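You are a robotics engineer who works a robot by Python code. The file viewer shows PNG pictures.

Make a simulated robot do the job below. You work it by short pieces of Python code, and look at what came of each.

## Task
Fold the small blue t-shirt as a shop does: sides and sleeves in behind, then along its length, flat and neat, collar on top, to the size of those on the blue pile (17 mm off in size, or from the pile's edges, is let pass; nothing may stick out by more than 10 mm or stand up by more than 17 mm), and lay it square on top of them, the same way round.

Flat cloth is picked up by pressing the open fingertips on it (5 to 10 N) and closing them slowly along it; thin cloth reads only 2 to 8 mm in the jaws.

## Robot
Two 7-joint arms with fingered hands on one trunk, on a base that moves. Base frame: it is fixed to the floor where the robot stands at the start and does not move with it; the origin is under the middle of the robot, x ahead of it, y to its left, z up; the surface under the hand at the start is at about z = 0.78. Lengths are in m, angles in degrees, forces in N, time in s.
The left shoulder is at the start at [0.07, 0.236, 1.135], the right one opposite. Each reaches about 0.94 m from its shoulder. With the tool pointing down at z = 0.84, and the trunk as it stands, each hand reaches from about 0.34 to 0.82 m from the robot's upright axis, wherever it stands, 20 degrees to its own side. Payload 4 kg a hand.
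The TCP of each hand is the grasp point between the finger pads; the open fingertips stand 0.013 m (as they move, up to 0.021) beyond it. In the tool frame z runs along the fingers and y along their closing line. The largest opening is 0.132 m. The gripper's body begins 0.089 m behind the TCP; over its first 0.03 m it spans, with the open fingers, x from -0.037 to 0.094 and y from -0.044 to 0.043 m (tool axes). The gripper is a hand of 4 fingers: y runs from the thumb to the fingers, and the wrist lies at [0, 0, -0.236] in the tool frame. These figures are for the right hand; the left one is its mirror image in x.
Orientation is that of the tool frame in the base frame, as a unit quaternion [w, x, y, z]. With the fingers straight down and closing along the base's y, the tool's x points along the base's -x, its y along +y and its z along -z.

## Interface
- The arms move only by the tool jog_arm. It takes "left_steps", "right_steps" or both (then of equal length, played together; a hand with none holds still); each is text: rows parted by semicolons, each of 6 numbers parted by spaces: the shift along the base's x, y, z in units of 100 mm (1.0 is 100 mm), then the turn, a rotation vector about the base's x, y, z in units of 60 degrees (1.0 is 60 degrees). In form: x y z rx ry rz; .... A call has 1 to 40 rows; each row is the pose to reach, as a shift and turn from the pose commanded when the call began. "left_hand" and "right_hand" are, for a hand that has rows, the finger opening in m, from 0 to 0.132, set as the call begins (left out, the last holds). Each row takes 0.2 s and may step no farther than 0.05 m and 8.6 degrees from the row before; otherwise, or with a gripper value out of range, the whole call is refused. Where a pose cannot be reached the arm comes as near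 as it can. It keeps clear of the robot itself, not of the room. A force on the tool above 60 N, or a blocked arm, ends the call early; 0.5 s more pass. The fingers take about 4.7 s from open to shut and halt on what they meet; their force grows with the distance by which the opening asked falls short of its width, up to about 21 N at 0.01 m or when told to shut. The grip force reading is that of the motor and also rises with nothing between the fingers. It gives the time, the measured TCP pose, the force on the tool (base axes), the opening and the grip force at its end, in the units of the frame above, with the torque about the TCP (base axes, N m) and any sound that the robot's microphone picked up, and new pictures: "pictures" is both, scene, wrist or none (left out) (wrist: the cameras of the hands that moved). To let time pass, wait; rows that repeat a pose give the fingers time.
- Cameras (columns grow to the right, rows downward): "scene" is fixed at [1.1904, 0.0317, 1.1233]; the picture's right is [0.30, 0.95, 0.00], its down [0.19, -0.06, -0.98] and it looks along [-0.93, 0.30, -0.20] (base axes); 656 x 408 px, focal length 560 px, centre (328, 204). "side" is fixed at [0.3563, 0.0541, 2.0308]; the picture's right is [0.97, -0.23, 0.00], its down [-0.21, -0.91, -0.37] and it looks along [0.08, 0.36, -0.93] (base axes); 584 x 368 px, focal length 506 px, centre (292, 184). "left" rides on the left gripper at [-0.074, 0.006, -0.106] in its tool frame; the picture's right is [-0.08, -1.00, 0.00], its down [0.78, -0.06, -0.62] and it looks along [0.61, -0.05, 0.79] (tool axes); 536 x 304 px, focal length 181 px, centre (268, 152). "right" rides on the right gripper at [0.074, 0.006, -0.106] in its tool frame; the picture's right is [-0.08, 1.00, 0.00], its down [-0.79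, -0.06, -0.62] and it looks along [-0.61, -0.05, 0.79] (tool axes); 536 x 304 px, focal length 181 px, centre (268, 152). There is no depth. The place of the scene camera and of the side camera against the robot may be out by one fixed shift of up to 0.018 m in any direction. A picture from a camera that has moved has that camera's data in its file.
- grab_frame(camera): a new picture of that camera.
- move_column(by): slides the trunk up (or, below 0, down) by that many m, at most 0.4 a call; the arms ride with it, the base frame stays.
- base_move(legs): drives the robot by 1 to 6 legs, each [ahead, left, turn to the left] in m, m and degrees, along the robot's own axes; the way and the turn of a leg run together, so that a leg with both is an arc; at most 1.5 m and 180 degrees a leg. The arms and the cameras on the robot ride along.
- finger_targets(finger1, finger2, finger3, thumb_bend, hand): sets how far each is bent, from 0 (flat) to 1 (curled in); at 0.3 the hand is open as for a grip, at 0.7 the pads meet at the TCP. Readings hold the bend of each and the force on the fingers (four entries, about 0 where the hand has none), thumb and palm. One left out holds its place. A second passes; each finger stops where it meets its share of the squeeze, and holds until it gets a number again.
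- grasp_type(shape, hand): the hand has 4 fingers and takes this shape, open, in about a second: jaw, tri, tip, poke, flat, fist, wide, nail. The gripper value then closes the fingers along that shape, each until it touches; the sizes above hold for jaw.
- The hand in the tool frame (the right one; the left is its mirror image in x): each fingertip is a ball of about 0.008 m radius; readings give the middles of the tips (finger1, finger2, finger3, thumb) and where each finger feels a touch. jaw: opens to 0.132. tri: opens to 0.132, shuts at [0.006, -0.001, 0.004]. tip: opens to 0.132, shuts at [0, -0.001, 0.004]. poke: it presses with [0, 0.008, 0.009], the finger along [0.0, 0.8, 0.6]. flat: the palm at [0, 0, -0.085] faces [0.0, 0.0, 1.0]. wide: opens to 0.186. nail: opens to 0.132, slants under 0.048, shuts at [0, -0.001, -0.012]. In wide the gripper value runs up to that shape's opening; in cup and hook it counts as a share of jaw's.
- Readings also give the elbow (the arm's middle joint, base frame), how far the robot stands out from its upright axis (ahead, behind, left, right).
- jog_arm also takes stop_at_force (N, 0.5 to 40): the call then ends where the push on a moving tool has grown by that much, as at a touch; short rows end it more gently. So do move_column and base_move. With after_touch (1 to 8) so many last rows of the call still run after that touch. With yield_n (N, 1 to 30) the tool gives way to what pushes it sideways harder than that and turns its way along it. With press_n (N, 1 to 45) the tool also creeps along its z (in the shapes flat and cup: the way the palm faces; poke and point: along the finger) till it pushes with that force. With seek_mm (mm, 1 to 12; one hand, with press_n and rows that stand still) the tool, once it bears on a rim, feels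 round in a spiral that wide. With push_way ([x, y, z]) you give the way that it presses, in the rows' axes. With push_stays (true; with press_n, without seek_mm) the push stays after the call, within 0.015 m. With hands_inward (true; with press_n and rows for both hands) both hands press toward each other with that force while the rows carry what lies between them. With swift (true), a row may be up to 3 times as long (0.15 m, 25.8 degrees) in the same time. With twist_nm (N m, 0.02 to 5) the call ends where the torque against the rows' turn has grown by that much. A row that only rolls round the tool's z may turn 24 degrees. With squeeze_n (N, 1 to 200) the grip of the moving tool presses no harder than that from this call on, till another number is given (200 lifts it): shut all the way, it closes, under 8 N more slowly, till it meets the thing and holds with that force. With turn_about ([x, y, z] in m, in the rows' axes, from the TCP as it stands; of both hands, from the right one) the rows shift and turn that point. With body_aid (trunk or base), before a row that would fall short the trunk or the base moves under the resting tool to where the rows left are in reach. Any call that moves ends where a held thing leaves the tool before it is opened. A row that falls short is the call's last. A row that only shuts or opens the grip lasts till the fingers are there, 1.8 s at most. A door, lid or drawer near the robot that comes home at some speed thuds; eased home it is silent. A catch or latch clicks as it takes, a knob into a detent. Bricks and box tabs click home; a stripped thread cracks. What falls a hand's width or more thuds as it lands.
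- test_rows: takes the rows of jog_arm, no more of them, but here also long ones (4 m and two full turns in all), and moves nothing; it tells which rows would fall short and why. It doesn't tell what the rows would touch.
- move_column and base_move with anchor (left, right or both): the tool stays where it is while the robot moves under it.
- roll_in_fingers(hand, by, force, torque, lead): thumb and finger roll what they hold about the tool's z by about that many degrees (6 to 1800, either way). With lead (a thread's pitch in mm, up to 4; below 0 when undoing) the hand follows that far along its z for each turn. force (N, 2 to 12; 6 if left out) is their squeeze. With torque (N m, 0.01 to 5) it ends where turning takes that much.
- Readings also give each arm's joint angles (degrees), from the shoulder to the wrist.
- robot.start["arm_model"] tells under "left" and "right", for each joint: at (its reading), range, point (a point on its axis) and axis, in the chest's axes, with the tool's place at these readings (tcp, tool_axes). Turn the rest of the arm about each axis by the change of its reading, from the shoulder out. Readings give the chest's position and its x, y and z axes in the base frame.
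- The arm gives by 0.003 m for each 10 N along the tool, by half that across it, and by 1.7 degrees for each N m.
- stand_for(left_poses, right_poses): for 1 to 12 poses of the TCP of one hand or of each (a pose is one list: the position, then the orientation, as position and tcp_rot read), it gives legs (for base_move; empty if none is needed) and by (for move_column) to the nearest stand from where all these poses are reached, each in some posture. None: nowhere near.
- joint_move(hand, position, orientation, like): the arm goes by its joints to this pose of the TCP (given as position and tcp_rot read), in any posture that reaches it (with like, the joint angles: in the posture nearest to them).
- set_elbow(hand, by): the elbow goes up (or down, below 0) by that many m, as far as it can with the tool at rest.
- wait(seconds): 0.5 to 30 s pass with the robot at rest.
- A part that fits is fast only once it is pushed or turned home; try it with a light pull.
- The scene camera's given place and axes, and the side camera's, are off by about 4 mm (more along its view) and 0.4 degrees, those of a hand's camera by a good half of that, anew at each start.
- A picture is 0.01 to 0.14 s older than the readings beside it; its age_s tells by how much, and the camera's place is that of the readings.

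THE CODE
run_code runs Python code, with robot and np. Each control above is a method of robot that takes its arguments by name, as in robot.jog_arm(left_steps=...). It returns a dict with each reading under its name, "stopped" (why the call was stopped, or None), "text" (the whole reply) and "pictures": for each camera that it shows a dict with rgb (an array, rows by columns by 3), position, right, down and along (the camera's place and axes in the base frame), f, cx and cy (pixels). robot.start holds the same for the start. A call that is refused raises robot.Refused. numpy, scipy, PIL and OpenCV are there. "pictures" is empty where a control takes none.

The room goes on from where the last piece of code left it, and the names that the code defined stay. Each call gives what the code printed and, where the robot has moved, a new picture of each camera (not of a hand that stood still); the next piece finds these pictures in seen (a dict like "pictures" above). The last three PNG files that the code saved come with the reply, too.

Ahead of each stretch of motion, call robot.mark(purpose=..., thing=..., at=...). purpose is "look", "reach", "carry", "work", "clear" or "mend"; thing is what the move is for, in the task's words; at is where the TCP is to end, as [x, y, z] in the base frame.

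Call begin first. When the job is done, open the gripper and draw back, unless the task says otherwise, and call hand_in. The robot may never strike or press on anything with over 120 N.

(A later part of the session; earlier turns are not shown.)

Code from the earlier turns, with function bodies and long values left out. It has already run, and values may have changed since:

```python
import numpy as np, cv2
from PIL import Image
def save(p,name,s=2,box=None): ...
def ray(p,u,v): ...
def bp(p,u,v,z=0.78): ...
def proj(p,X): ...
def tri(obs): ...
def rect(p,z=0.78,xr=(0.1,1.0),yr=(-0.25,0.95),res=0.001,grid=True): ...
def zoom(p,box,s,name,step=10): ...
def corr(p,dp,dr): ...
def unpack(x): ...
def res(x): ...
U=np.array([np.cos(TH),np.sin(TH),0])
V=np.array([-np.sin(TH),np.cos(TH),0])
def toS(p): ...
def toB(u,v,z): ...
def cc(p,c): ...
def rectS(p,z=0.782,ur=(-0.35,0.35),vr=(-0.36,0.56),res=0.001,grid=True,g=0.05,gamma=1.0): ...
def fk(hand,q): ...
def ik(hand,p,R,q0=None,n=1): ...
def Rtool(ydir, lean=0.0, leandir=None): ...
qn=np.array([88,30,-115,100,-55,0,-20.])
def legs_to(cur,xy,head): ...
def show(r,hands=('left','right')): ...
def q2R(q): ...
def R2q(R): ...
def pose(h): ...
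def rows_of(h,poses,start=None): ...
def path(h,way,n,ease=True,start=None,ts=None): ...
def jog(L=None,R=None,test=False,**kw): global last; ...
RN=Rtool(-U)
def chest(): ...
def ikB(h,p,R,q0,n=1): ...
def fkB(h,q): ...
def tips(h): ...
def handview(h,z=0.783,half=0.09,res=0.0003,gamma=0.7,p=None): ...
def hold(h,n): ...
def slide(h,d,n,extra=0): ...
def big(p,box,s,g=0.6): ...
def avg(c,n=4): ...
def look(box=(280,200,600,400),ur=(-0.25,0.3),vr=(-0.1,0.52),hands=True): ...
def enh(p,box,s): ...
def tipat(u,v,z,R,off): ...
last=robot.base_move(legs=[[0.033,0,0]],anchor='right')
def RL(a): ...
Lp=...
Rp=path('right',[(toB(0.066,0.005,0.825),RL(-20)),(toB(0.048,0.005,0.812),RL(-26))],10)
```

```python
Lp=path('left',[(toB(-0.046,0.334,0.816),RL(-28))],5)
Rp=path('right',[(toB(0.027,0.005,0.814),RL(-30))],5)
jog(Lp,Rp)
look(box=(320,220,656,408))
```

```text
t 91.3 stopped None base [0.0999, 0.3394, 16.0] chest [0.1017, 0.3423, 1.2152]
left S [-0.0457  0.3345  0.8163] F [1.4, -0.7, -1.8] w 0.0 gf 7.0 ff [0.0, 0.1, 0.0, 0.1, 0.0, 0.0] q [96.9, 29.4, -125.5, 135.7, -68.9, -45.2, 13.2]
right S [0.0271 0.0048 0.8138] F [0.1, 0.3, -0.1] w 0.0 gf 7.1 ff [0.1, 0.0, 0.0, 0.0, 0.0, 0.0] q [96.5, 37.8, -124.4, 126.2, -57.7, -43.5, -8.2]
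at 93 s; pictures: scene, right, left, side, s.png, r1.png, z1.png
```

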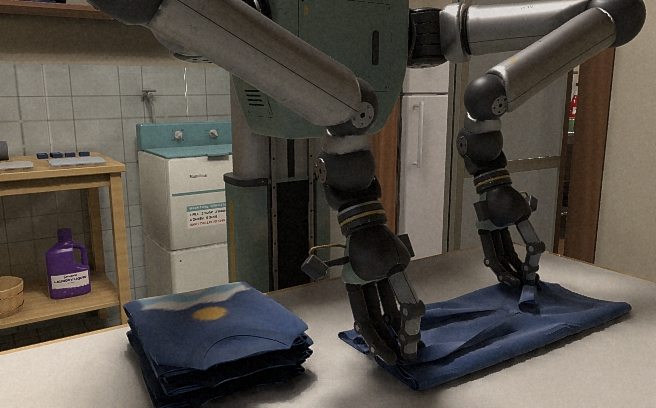

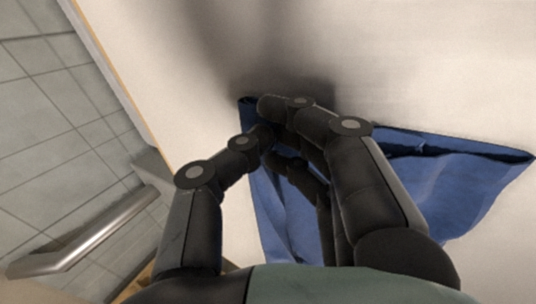

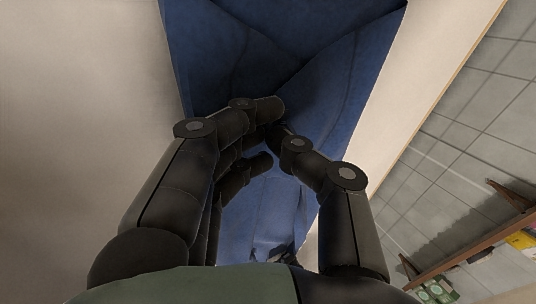

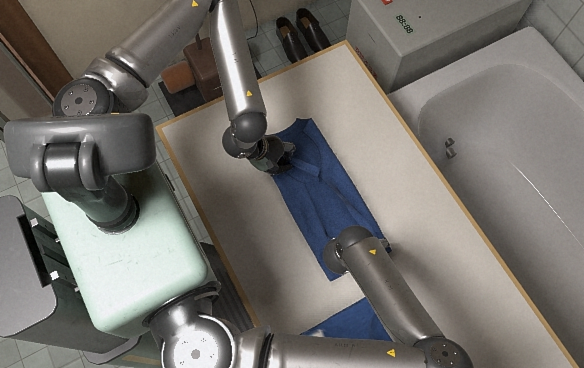

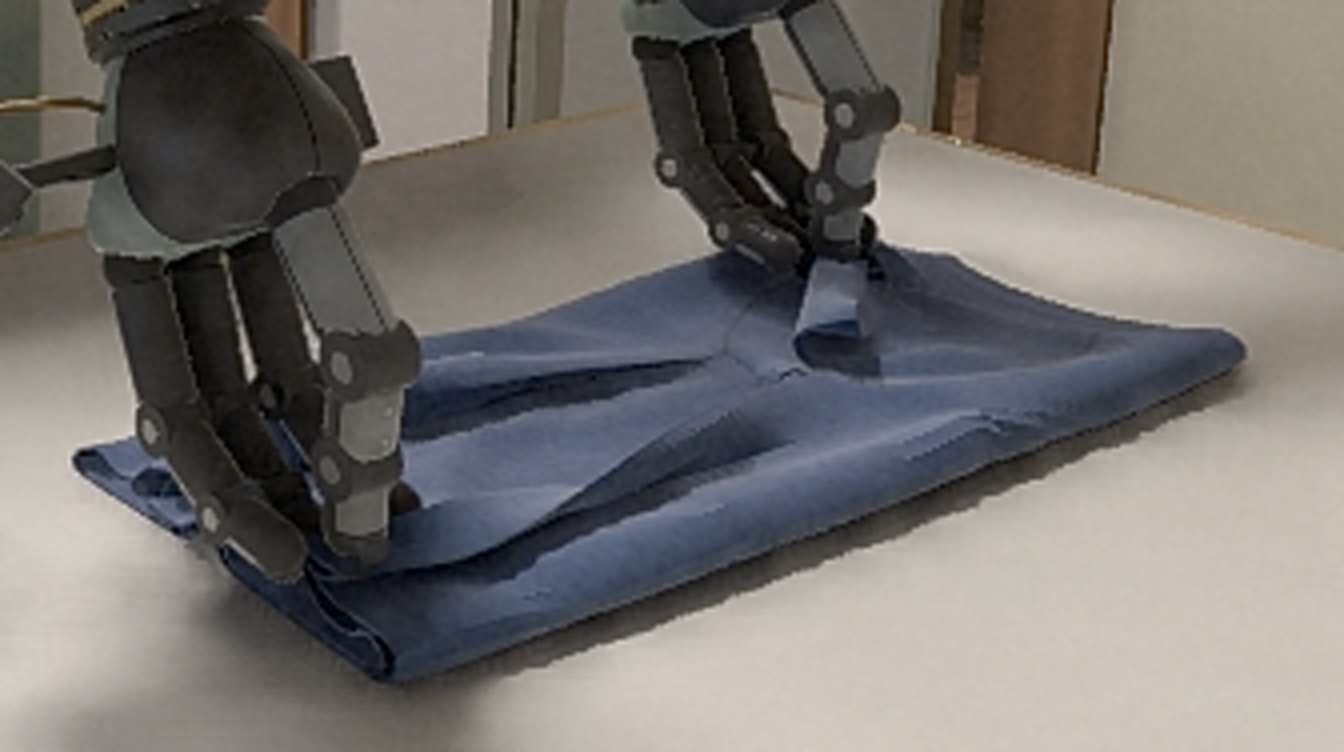

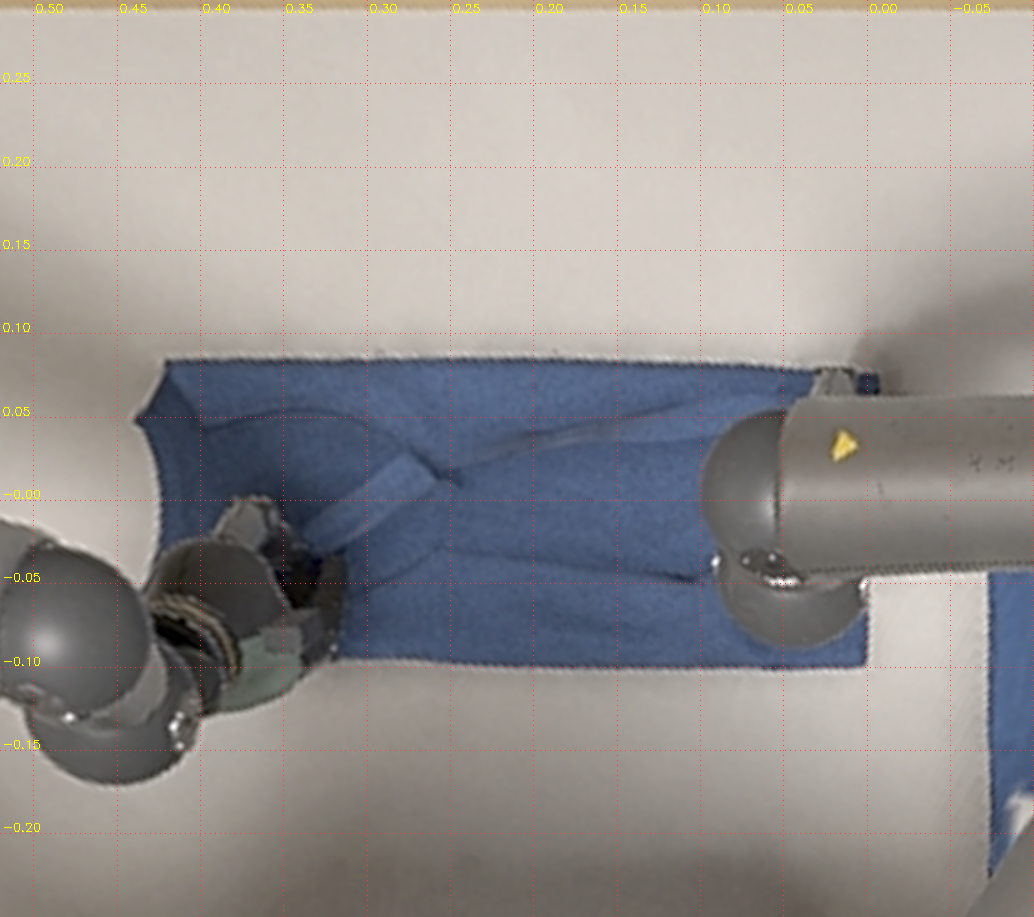

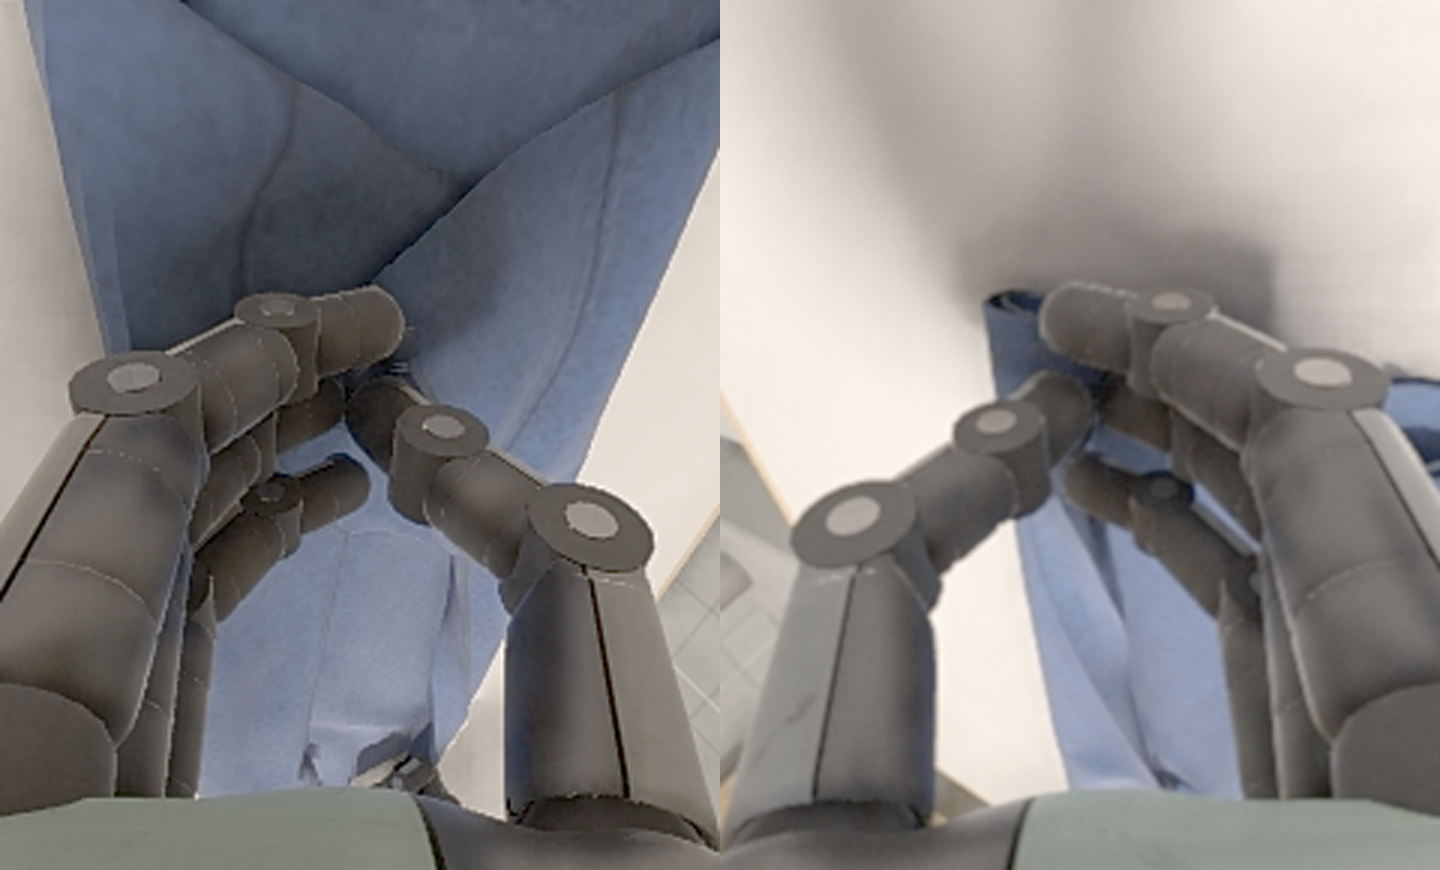

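```python
robot.mark(purpose='clear',thing='far side of the small blue t-shirt',at=toB(-0.05,0.334,0.845).tolist())
Lp=path('left',[(toB(-0.048,0.334,0.821),RL(-20)),(toB(-0.052,0.334,0.845),RL(-8))],7,ts=[0,0.5,1])
Rp=path('right',[(toB(0.025,0.005,0.819),RL(-20)),(toB(0.020,0.005,0.845),RL(-8))],7,ts=[0,0.5,1])
jog(Lp,Rp,left_hand=0.036,right_hand=0.036)
look(box=(320,220,656,408))
```

```text
t 94.8 stopped None base [0.0999, 0.3394, 16.0] chest [0.1017, 0.343, 1.2137]
left S [-0.0521  0.3335  0.8458] F [0.4, -0.3, -0.5] w 0.0367 gf 0.1 ff [0.0, 0.0, 0.1, 0.0, 0.0, 0.1] q [103.8, 35.2, -118.6, 129.5, -66.8, -12.4, 0.3]
right S [0.0197 0.0058 0.8457] F [0.1, 0.4, -0.1] w 0.0356 gf 0.0 ff [0.0, 0.0, 0.0, 0.0, 0.0, 0.1] q [102.5, 37.1, -117.2, 116.3, -66.3, -7.3, -12.7]
at 95 s; pictures: scene, right, left, side, s.png, r1.png, z1.png
```

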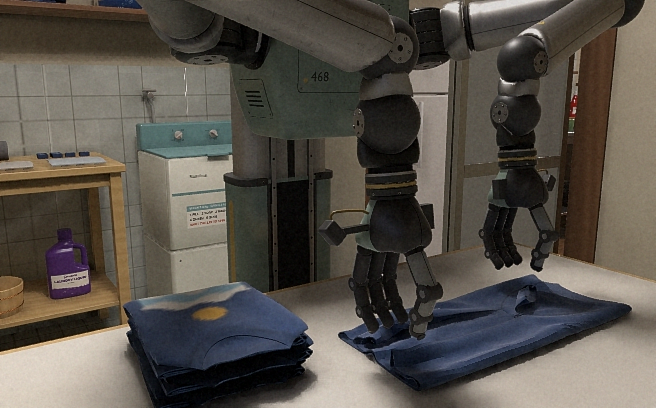

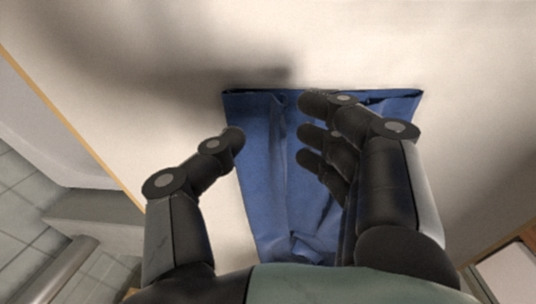

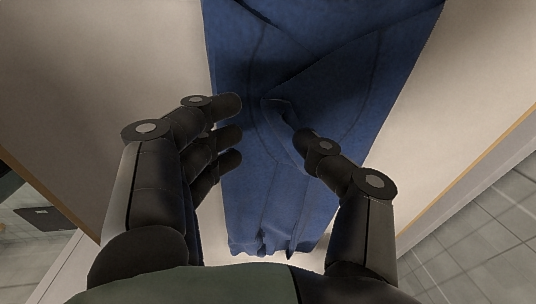

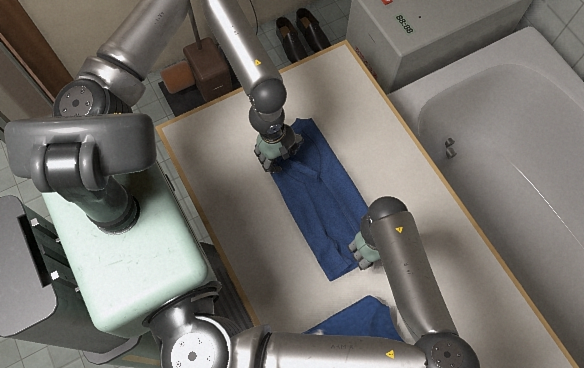

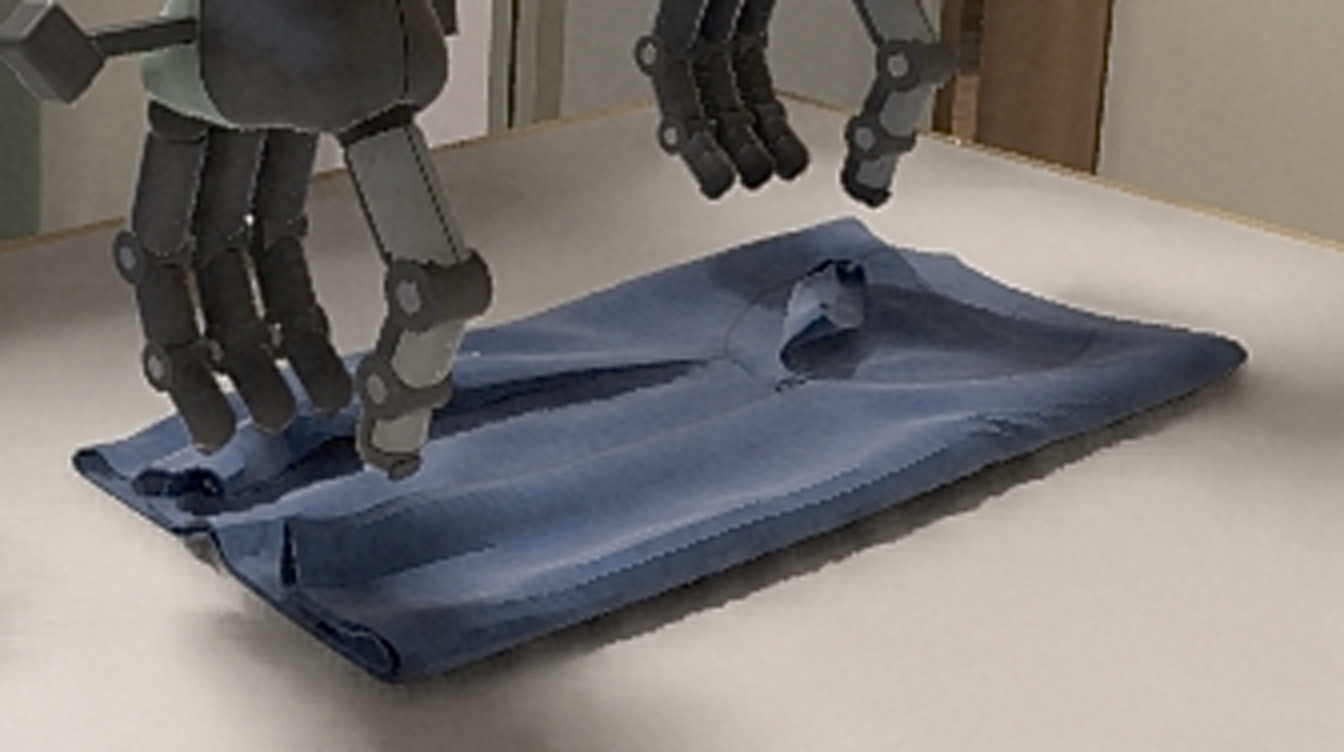

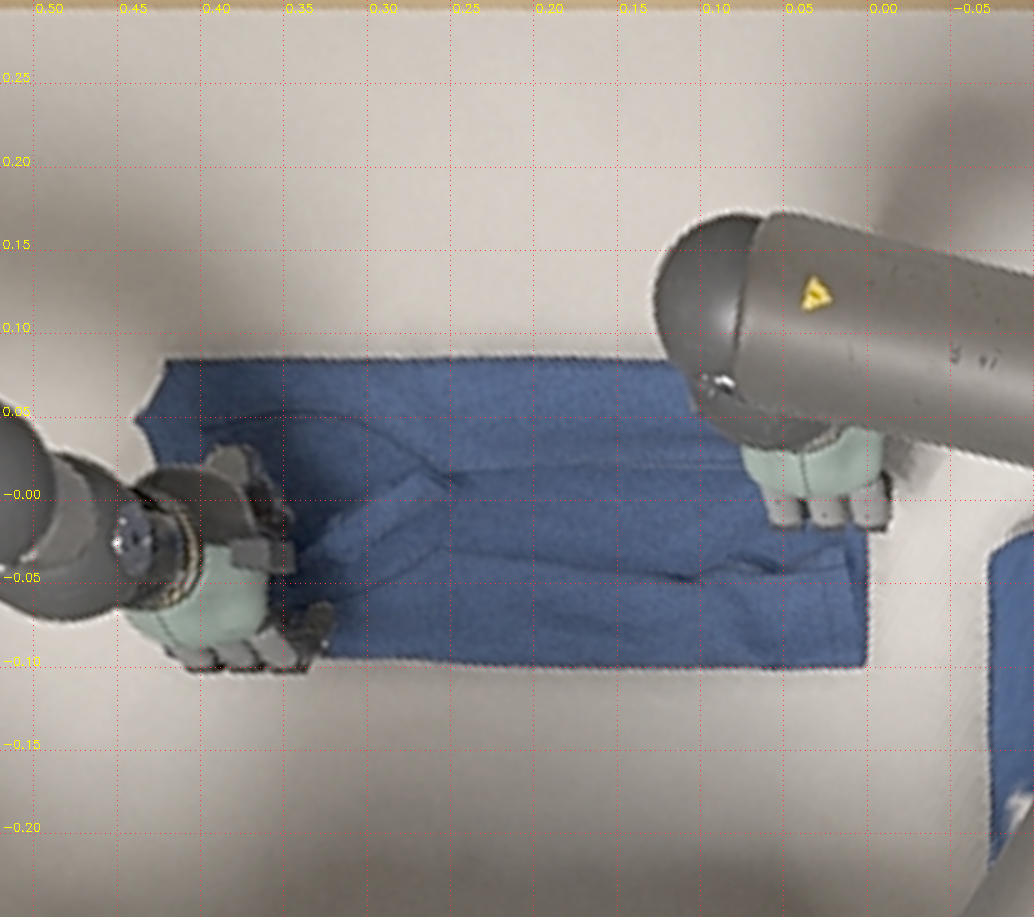

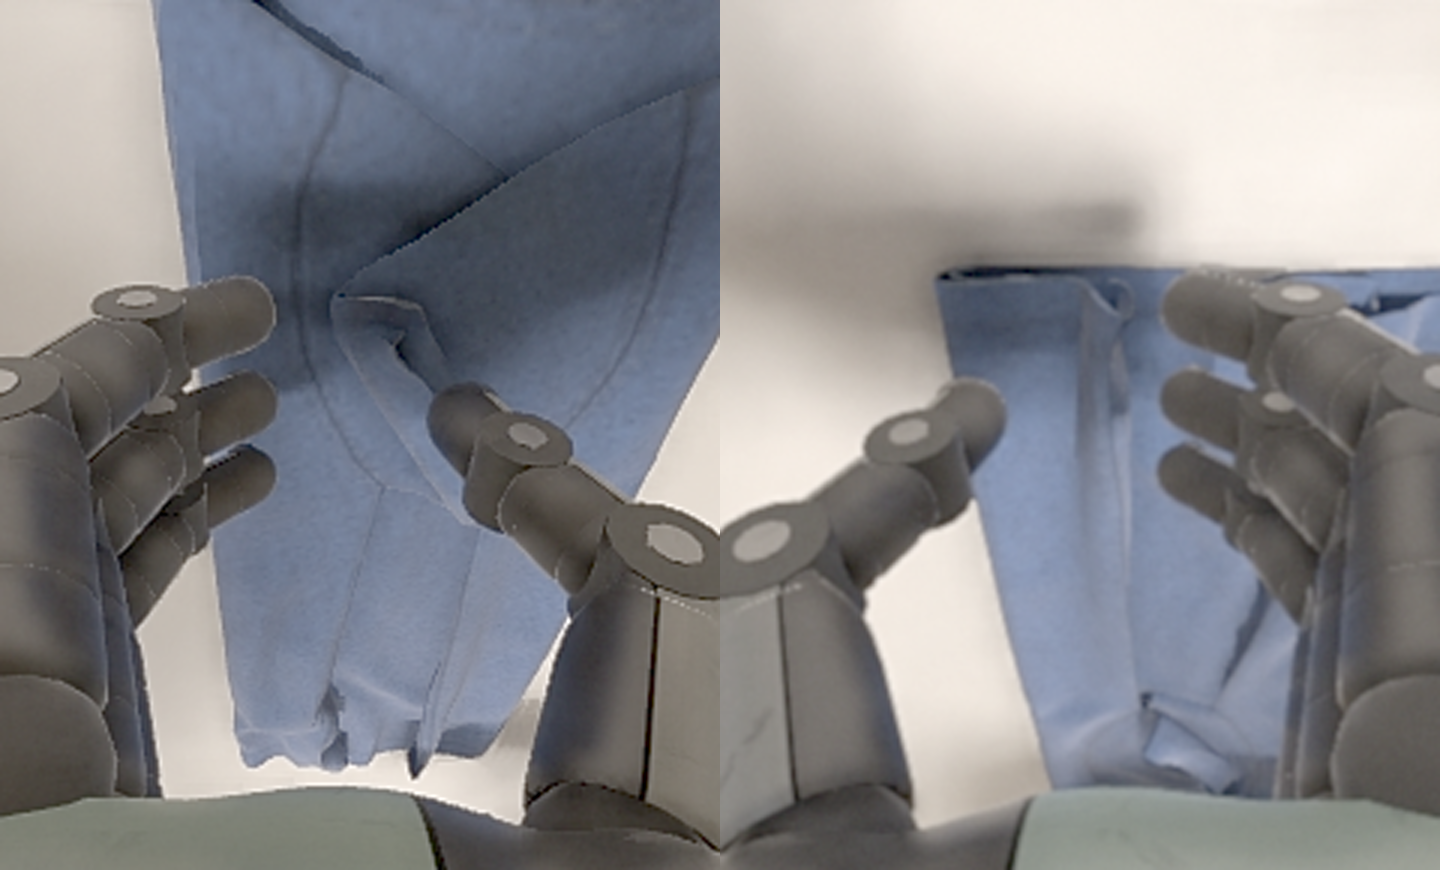

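```python
ps=avg('scene',8); pl=avg('left',6); pr=avg('right',6); pd=avg('side',8)
p=dict(ps); p['rgb']=(255*(p['rgb']/255.)**0.6)
a=zoom(p,(490,265,570,325),10,None); b=zoom(p,(345,320,425,380),10,None)
Image.fromarray(np.vstack([a,b])).save('z1.png')
Image.fromarray(enh(pl,(235,75,325,190),9)).save('z2.png')
Image.fromarray(np.hstack([rectS(pl,z=0.80,ur=(-0.11,0.10),vr=(0.22,0.42),res=0.0003,g=0.02,gamma=0.5)[:700,:660],rectS(pr,z=0.80,ur=(-0.11,0.10),vr=(-0.03,0.17),res=0.0003,g=0.02,gamma=0.7)[:700,:660]])).save('z3.png')
```

```text
at 95 s; pictures: z1.png, z2.png, z3.png
```

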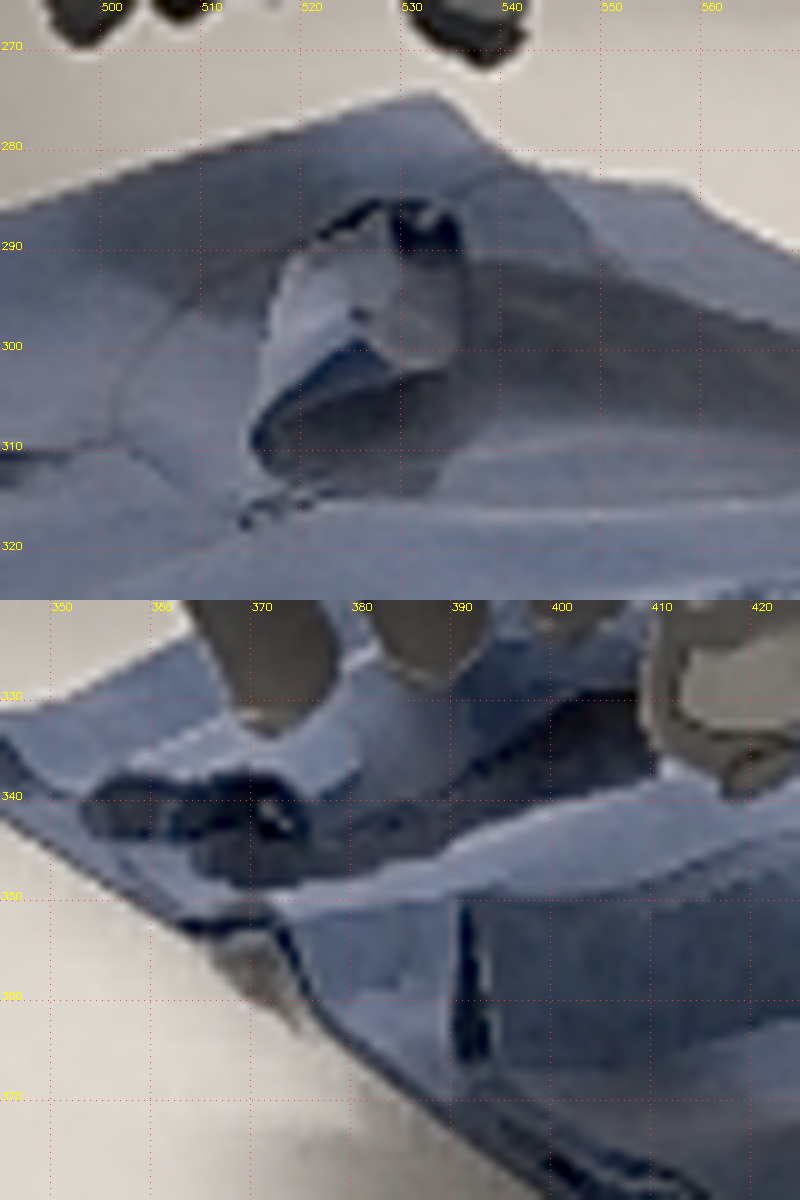

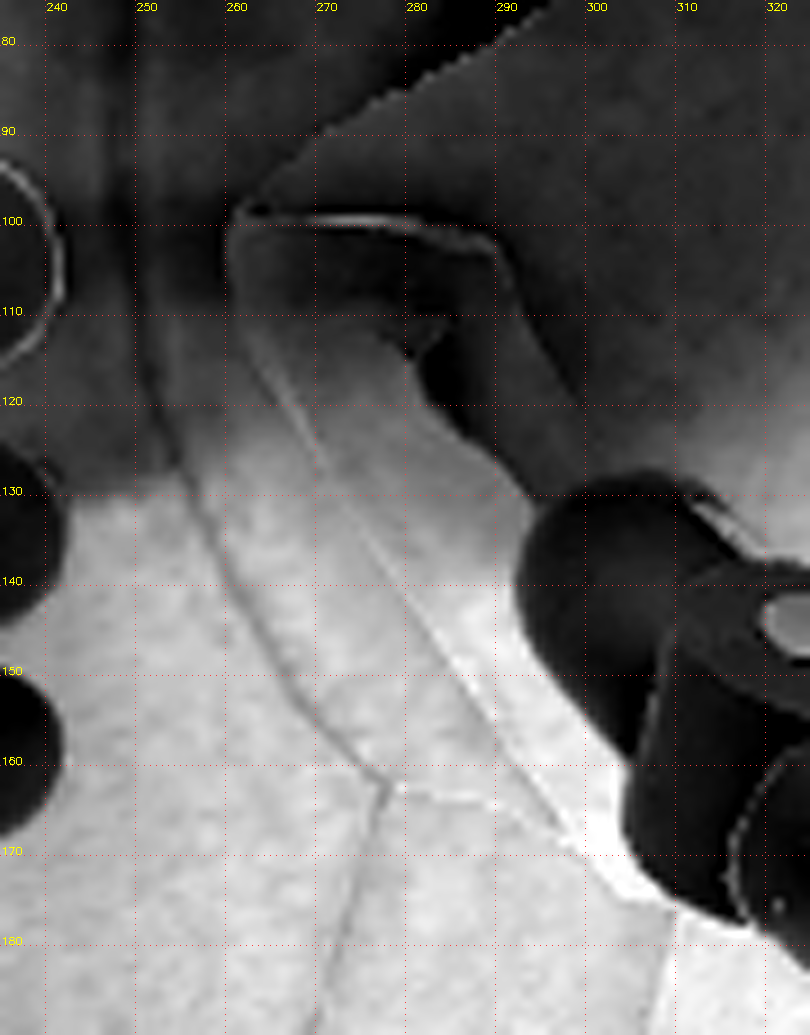

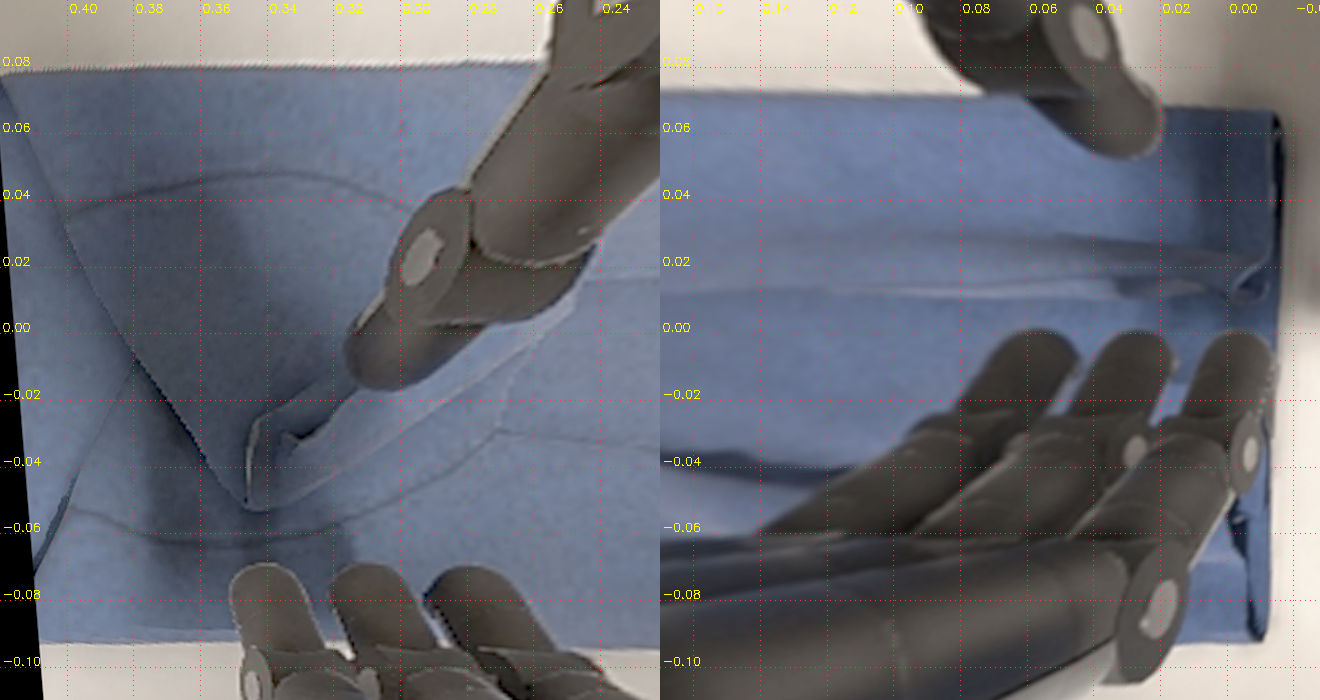

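```python
robot.mark(purpose='mend',thing='smooth the far cuff and hem edge',at=toB(-0.10,0.31,0.815).tolist())
RT=RL(12); offT=[0,-0.038,0.004]
Lp=path('left',[tipat(0.008,0.334,0.830,RL(5),offT),tipat(0.010,0.335,0.808,RT,offT),tipat(0.002,0.333,0.8035,RT,offT)],7,ts=[0,0.45,0.8,1])
Rp=path('right',[tipat(0.050,0.016,0.832,RL(5),offT),tipat(0.048,0.016,0.812,RT,offT),tipat(0.041,0.016,0.807,RT,offT)],7,ts=[0,0.45,0.8,1])
n=9
Lp+=[tipat(0.002-0.072*i/n,0.333-0.016*i/n,0.8035-0.002*i/n,RT,offT) for i in range(1,n+1)]
Rp+=[tipat(0.041-0.038*min(1,i/7),0.016,0.807-0.006*min(1,i/7)-0.003*max(0,i-7),RT,offT) for i in range(1,n+1)]
jog(Lp,Rp,left_hand=0.06,right_hand=0.06)
print(tips('left').round(4),tips('right').round(4))
look(box=(320,220,656,408))
```

```text
t 98.4 stopped None base [0.0999, 0.3394, 16.0] chest [0.1021, 0.3425, 1.2125]
left S [-0.1059  0.3166  0.8122] F [-0.3, 0.3, 0.7] w 0.0591 gf 0.0 ff [0.0, 0.1, 0.1, 0.0, 0.0, 0.0] q [97.7, 30.6, -117.8, 120.2, -67.0, 5.7, -3.6]
right S [-0.0332  0.0156  0.8066] F [-0.4, 0.2, 0.6] w 0.0594 gf 0.0 ff [0.0, 0.0, 0.0, 0.1, 0.0, 0.0] q [96.8, 32.0, -117.7, 106.4, -68.6, 10.2, -17.3]
[[-0.1439  0.3398  0.8154]
 [-0.1437  0.3165  0.8151]
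 [-0.143   0.2932  0.8145]
 [-0.0684  0.3168  0.7999]] [[-0.0718 -0.0076  0.8092]
 [-0.0714  0.0157  0.8096]
 [-0.0717  0.0387  0.8101]
 [ 0.0035  0.016   0.7945]]
at 98 s; pictures: scene, right, left, side, s.png, r1.png, z1.png
```

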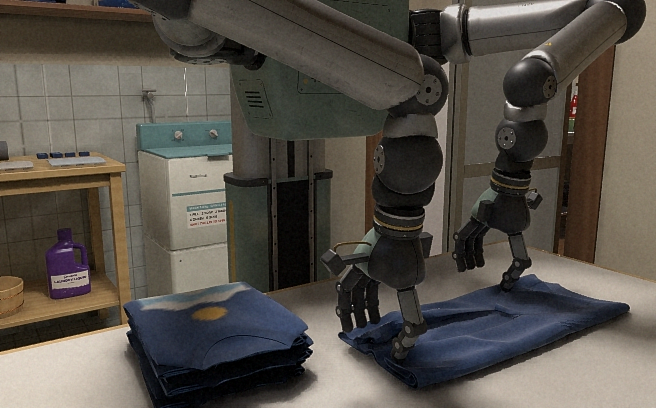

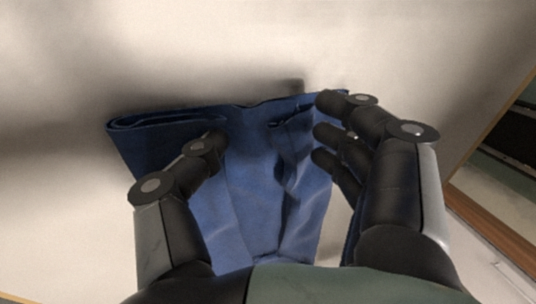

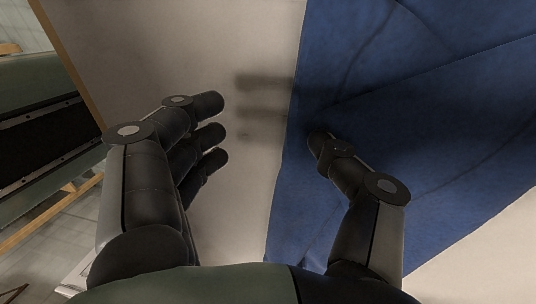

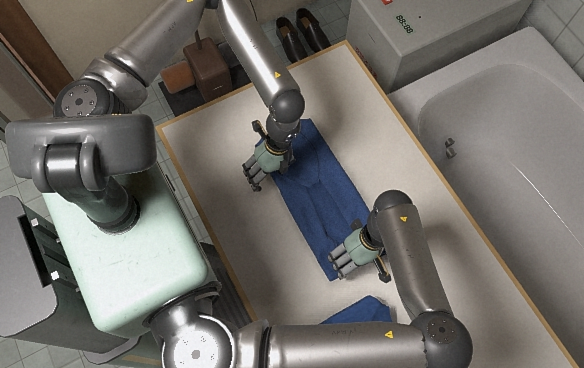

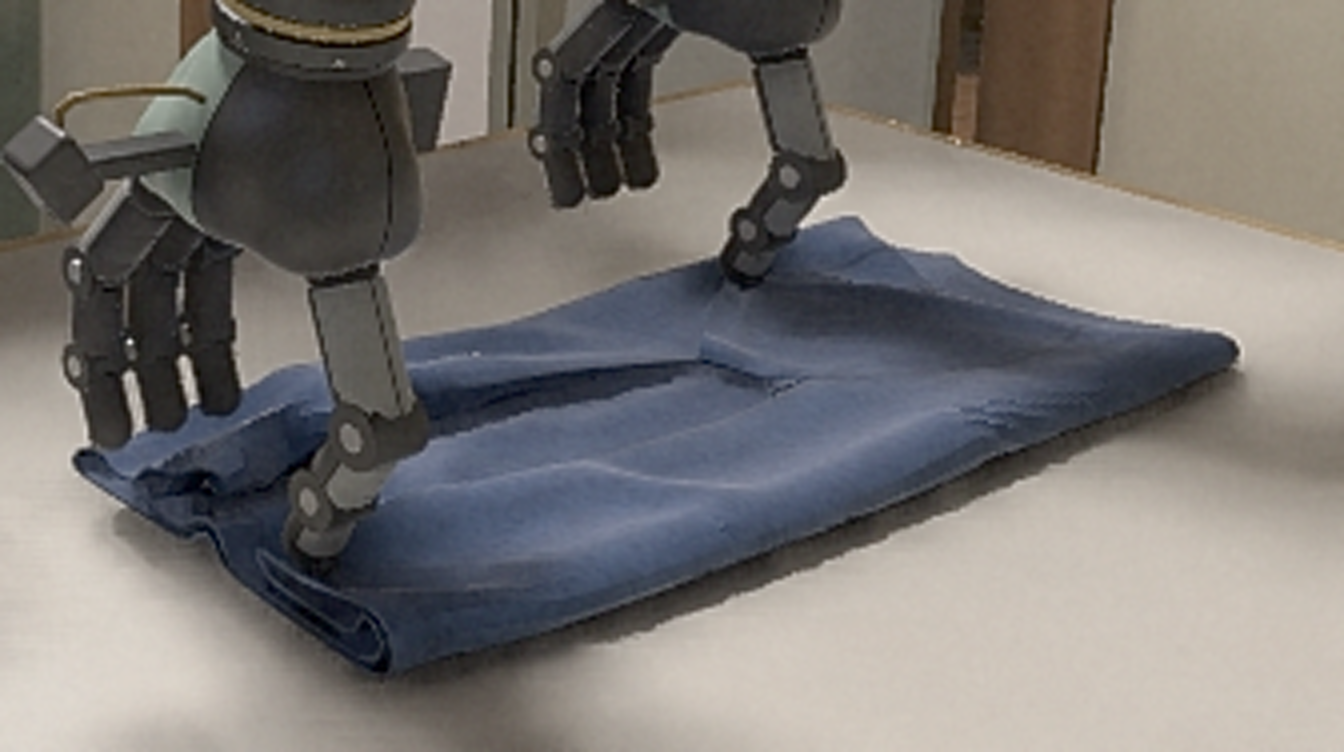

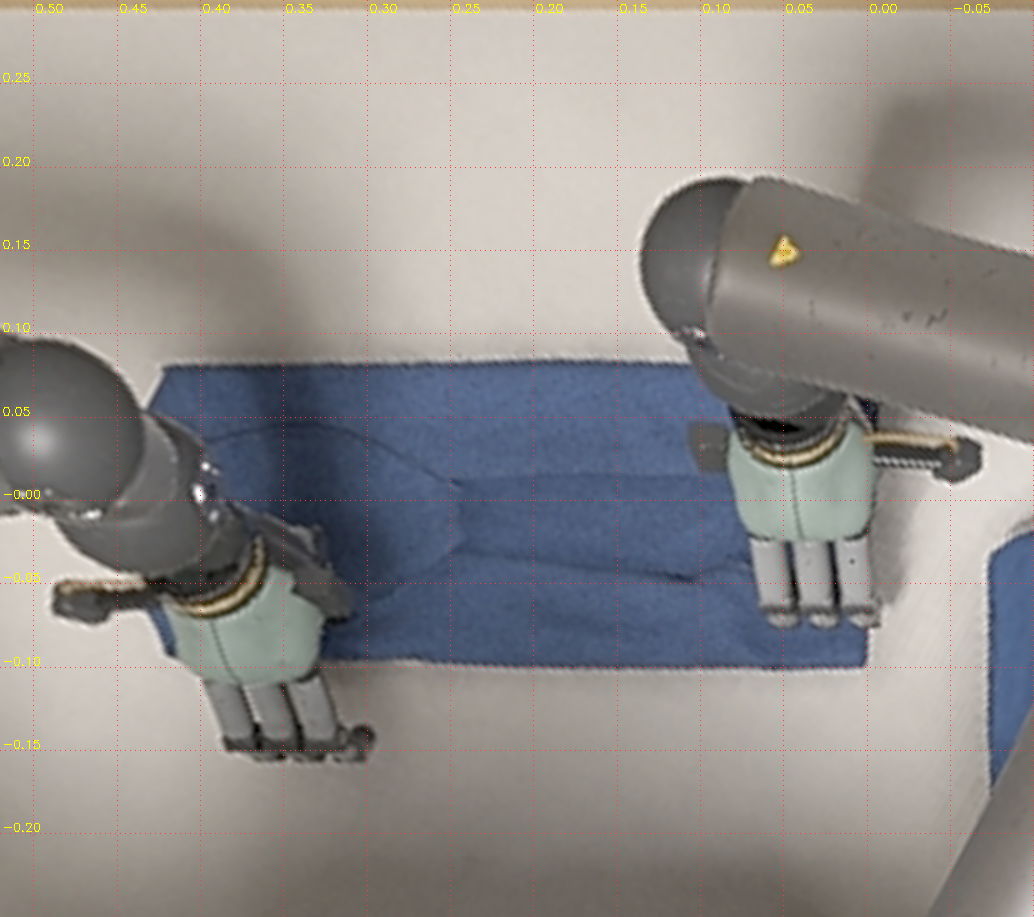

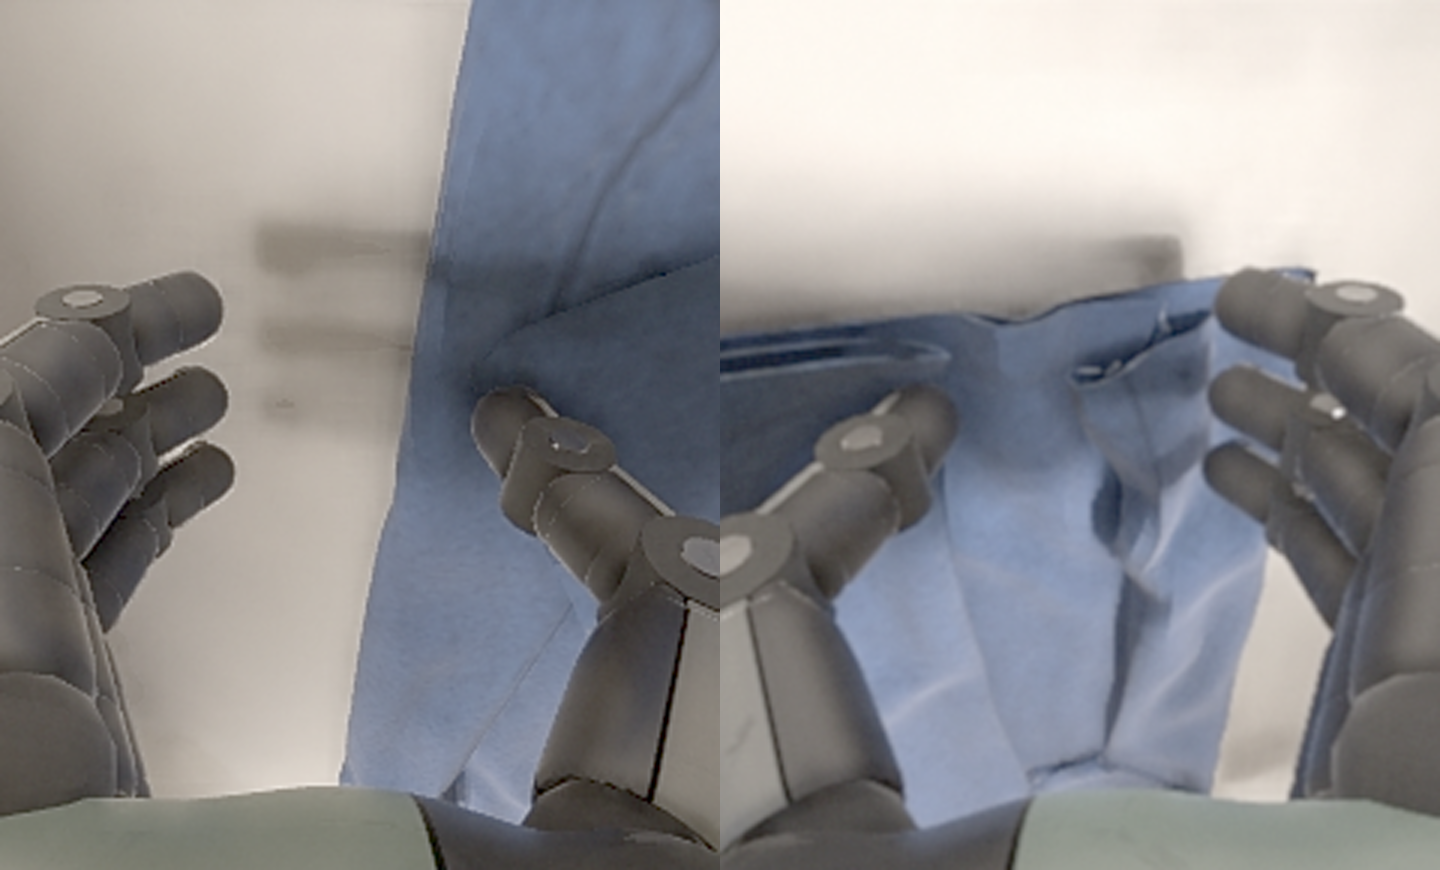

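```python
def Ry(deg,lean=0,leandir=None):
    a=np.radians(deg); return Rtool(np.cos(a)*U+np.sin(a)*V,lean,leandir)   # deg: direction of tool y in the shirt frame
RV=Ry(90)
Lp=path('left',[(toB(-0.09,0.31,0.85),Ry(175,6,U)),(toB(0.03,0.12,0.87),Ry(110)),(toB(0.05,0.022,0.835),RV),(toB(0.05,0.020,0.795),RV)],18,ts=[0,0.15,0.6,0.85,1])
Rp=path('right',[(toB(-0.037,0.016,0.84),Ry(175,6,U)),(toB(-0.078,0.02,0.85),Ry(100)),(toB(-0.078,0.026,0.83),RV),(toB(-0.078,0.026,0.795),RV)],18,ts=[0,0.15,0.6,0.85,1])
def arc(u,v0,v1,h,n,lean):
    out=[]
    for a in np.linspace(0,1,n+1)[1:]:
        tri_=1-abs(2*a-1); z=0.80+h*(0.55*tri_+0.45*np.sin(np.pi*a))+0.015*a
        out.append((toB(u,v0+(v1-v0)*a,z),Ry(90,lean*a,V)))
    return out
jog(Lp+arc(0.052,0.02,0.40,0.18,20,20),Rp+arc(-0.080,0.026,0.40,0.18,20,20),test=True)
for h,u,v,z,l in[('left',0.05,0.02,0.795,0),('right',-0.08,0.40,0.815,0),('right',-0.08,0.40,0.815,20),('left',0.05,0.21,0.98,10),('right',-0.08,0.21,0.98,10)]:
    q,e,_=ikB(h,toB(u,v,z),Ry(90,l,V),qn); print(h,u,v,l,q.round(0),round(e,1))
```

```text
left hand would fall short: row 12, 13 (row 12: the arm would meet the other arm; short by 0.036 m and 5.0 degrees; another posture of the arm reaches the last pose; with body_aid the robot looks for a place from which the rows are in reach)
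right hand would fall short: row 33, 34, 35, 36, 37, 38 (row 33: the arm would meet the robot's body; short by 0.007 m and 0.0 degrees; no clear posture reaches the last pose from here; it does with the base 0.141 m ahead and 0.141 to the left and the trunk moved by -0.3; with body_aid the robot looks for a place from which the rows are in reach)
left fingertips at the last pose, as now bent (base frame): [[0.552, 0.734, 0.798], [0.53, 0.729, 0.798], [0.508, 0.722, 0.798], [0.549, 0.659, 0.825]]
right fingertips at the last pose, as now bent (base frame): [[0.381, 0.687, 0.798], [0.403, 0.693, 0.798], [0.426, 0.699, 0.798], [0.423, 0.623, 0.825]]
left 0.05 0.02 0 [  80.  -21.  -96.   43.  -81.   -5. -116.] 0.2
right -0.08 0.4 0 [ 80. -21. -95.  70. -82.  -8.  91.] 12.9
right -0.08 0.4 20 [  85.  -21. -101.   73.  -82.   -2.   94.] 73.3
left 0.05 0.21 10 [ 118.   20. -115.  101.  -60.   24.  -97.] 0.0
right -0.08 0.21 10 [ 129.   -5. -113.  109.  -63.   32.  110.] 0.0
at 98 s; pictures: scene, side
```

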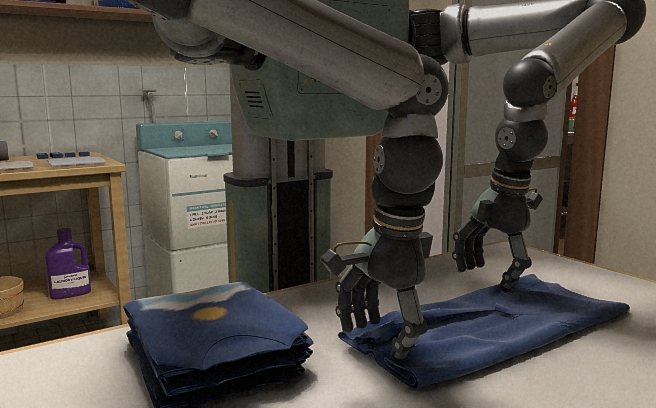

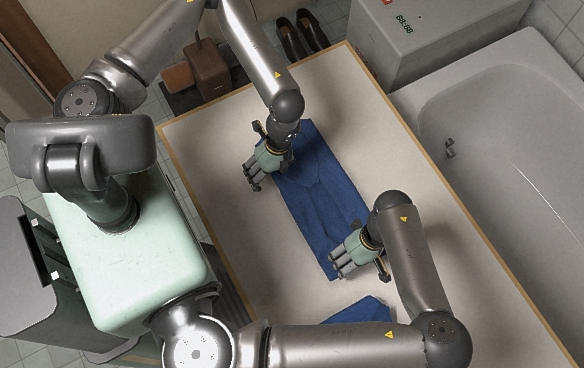

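```python
robot.mark(purpose='reach',thing='hem of the small blue t-shirt',at=toB(0.05,0.02,0.82).tolist())
jog(path('left',[(toB(-0.103,0.316,0.840),RL(9))],3),path('right',[(toB(-0.034,0.016,0.835),RL(9))],3))
Lp=path('left',[(toB(0.04,0.17,0.87),Ry(125)),(toB(0.062,0.04,0.845),Ry(92)),(toB(0.052,0.020,0.818),RV)],16,ts=[0,0.45,0.8,1])
Rp=path('right',[(toB(-0.076,0.022,0.845),Ry(110)),(toB(-0.080,0.026,0.835),RV),(toB(-0.078,0.026,0.818),RV)],16,ts=[0,0.55,0.8,1])
t=jog(Lp,Rp,test=True)
if 'every row' in t['text']:
    jog(Lp,Rp,left_hand=0.030,right_hand=0.030)
    print(tips('left').round(4),tips('right').round(4))
    look(box=(320,220,656,408),hands=False)
    Image.fromarray(np.hstack([handview('left',z=0.788,p=avg('left')),handview('right',z=0.788,p=avg('right'))])).save('z1.png')
```

```text
t 99.6 stopped None base [0.0999, 0.3394, 16.0] chest [0.1019, 0.3426, 1.2148]
left S [-0.1033  0.3169  0.8402] F [-0.4, 0.0, 0.3] w 0.0591 gf 0.1 ff [0.0, 0.1, 0.0, 0.0, 0.0, 0.1] q [100.7, 32.1, -115.9, 124.0, -68.5, 5.5, -1.2]
right S [-0.0341  0.0159  0.8348] F [0.0, 0.6, -0.1] w 0.0594 gf 0.0 ff [0.0, 0.0, 0.0, 0.0, 0.0, 0.2] q [100.2, 33.6, -116.7, 111.2, -69.6, 9.1, -14.1]
every row is in reach
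left fingertips at the last pose, as now bent (base frame): [[0.654, 0.371, 0.813], [0.632, 0.366, 0.813], [0.61, 0.359, 0.813], [0.653, 0.292, 0.814]]
right fingertips at the last pose, as now bent (base frame): [[0.483, 0.331, 0.813], [0.506, 0.337, 0.813], [0.528, 0.344, 0.813], [0.526, 0.263, 0.814]]
Traceback (most recent call last):
  File "code47", line 8, in <module>
    jog(Lp,Rp,left_hand=0.030,right_hand=0.030)
    ~~~^^^^^^^^^^^^^^^^^^^^^^^^^^^^^^^^^^^^^^^^
  File "code11", line 29, in jog
    last=robot.jog_arm(**kw); show(last); return last
Refused: row 5 steps farther than a row can; nothing moved
at 100 s; pictures: scene, right, left, side
```

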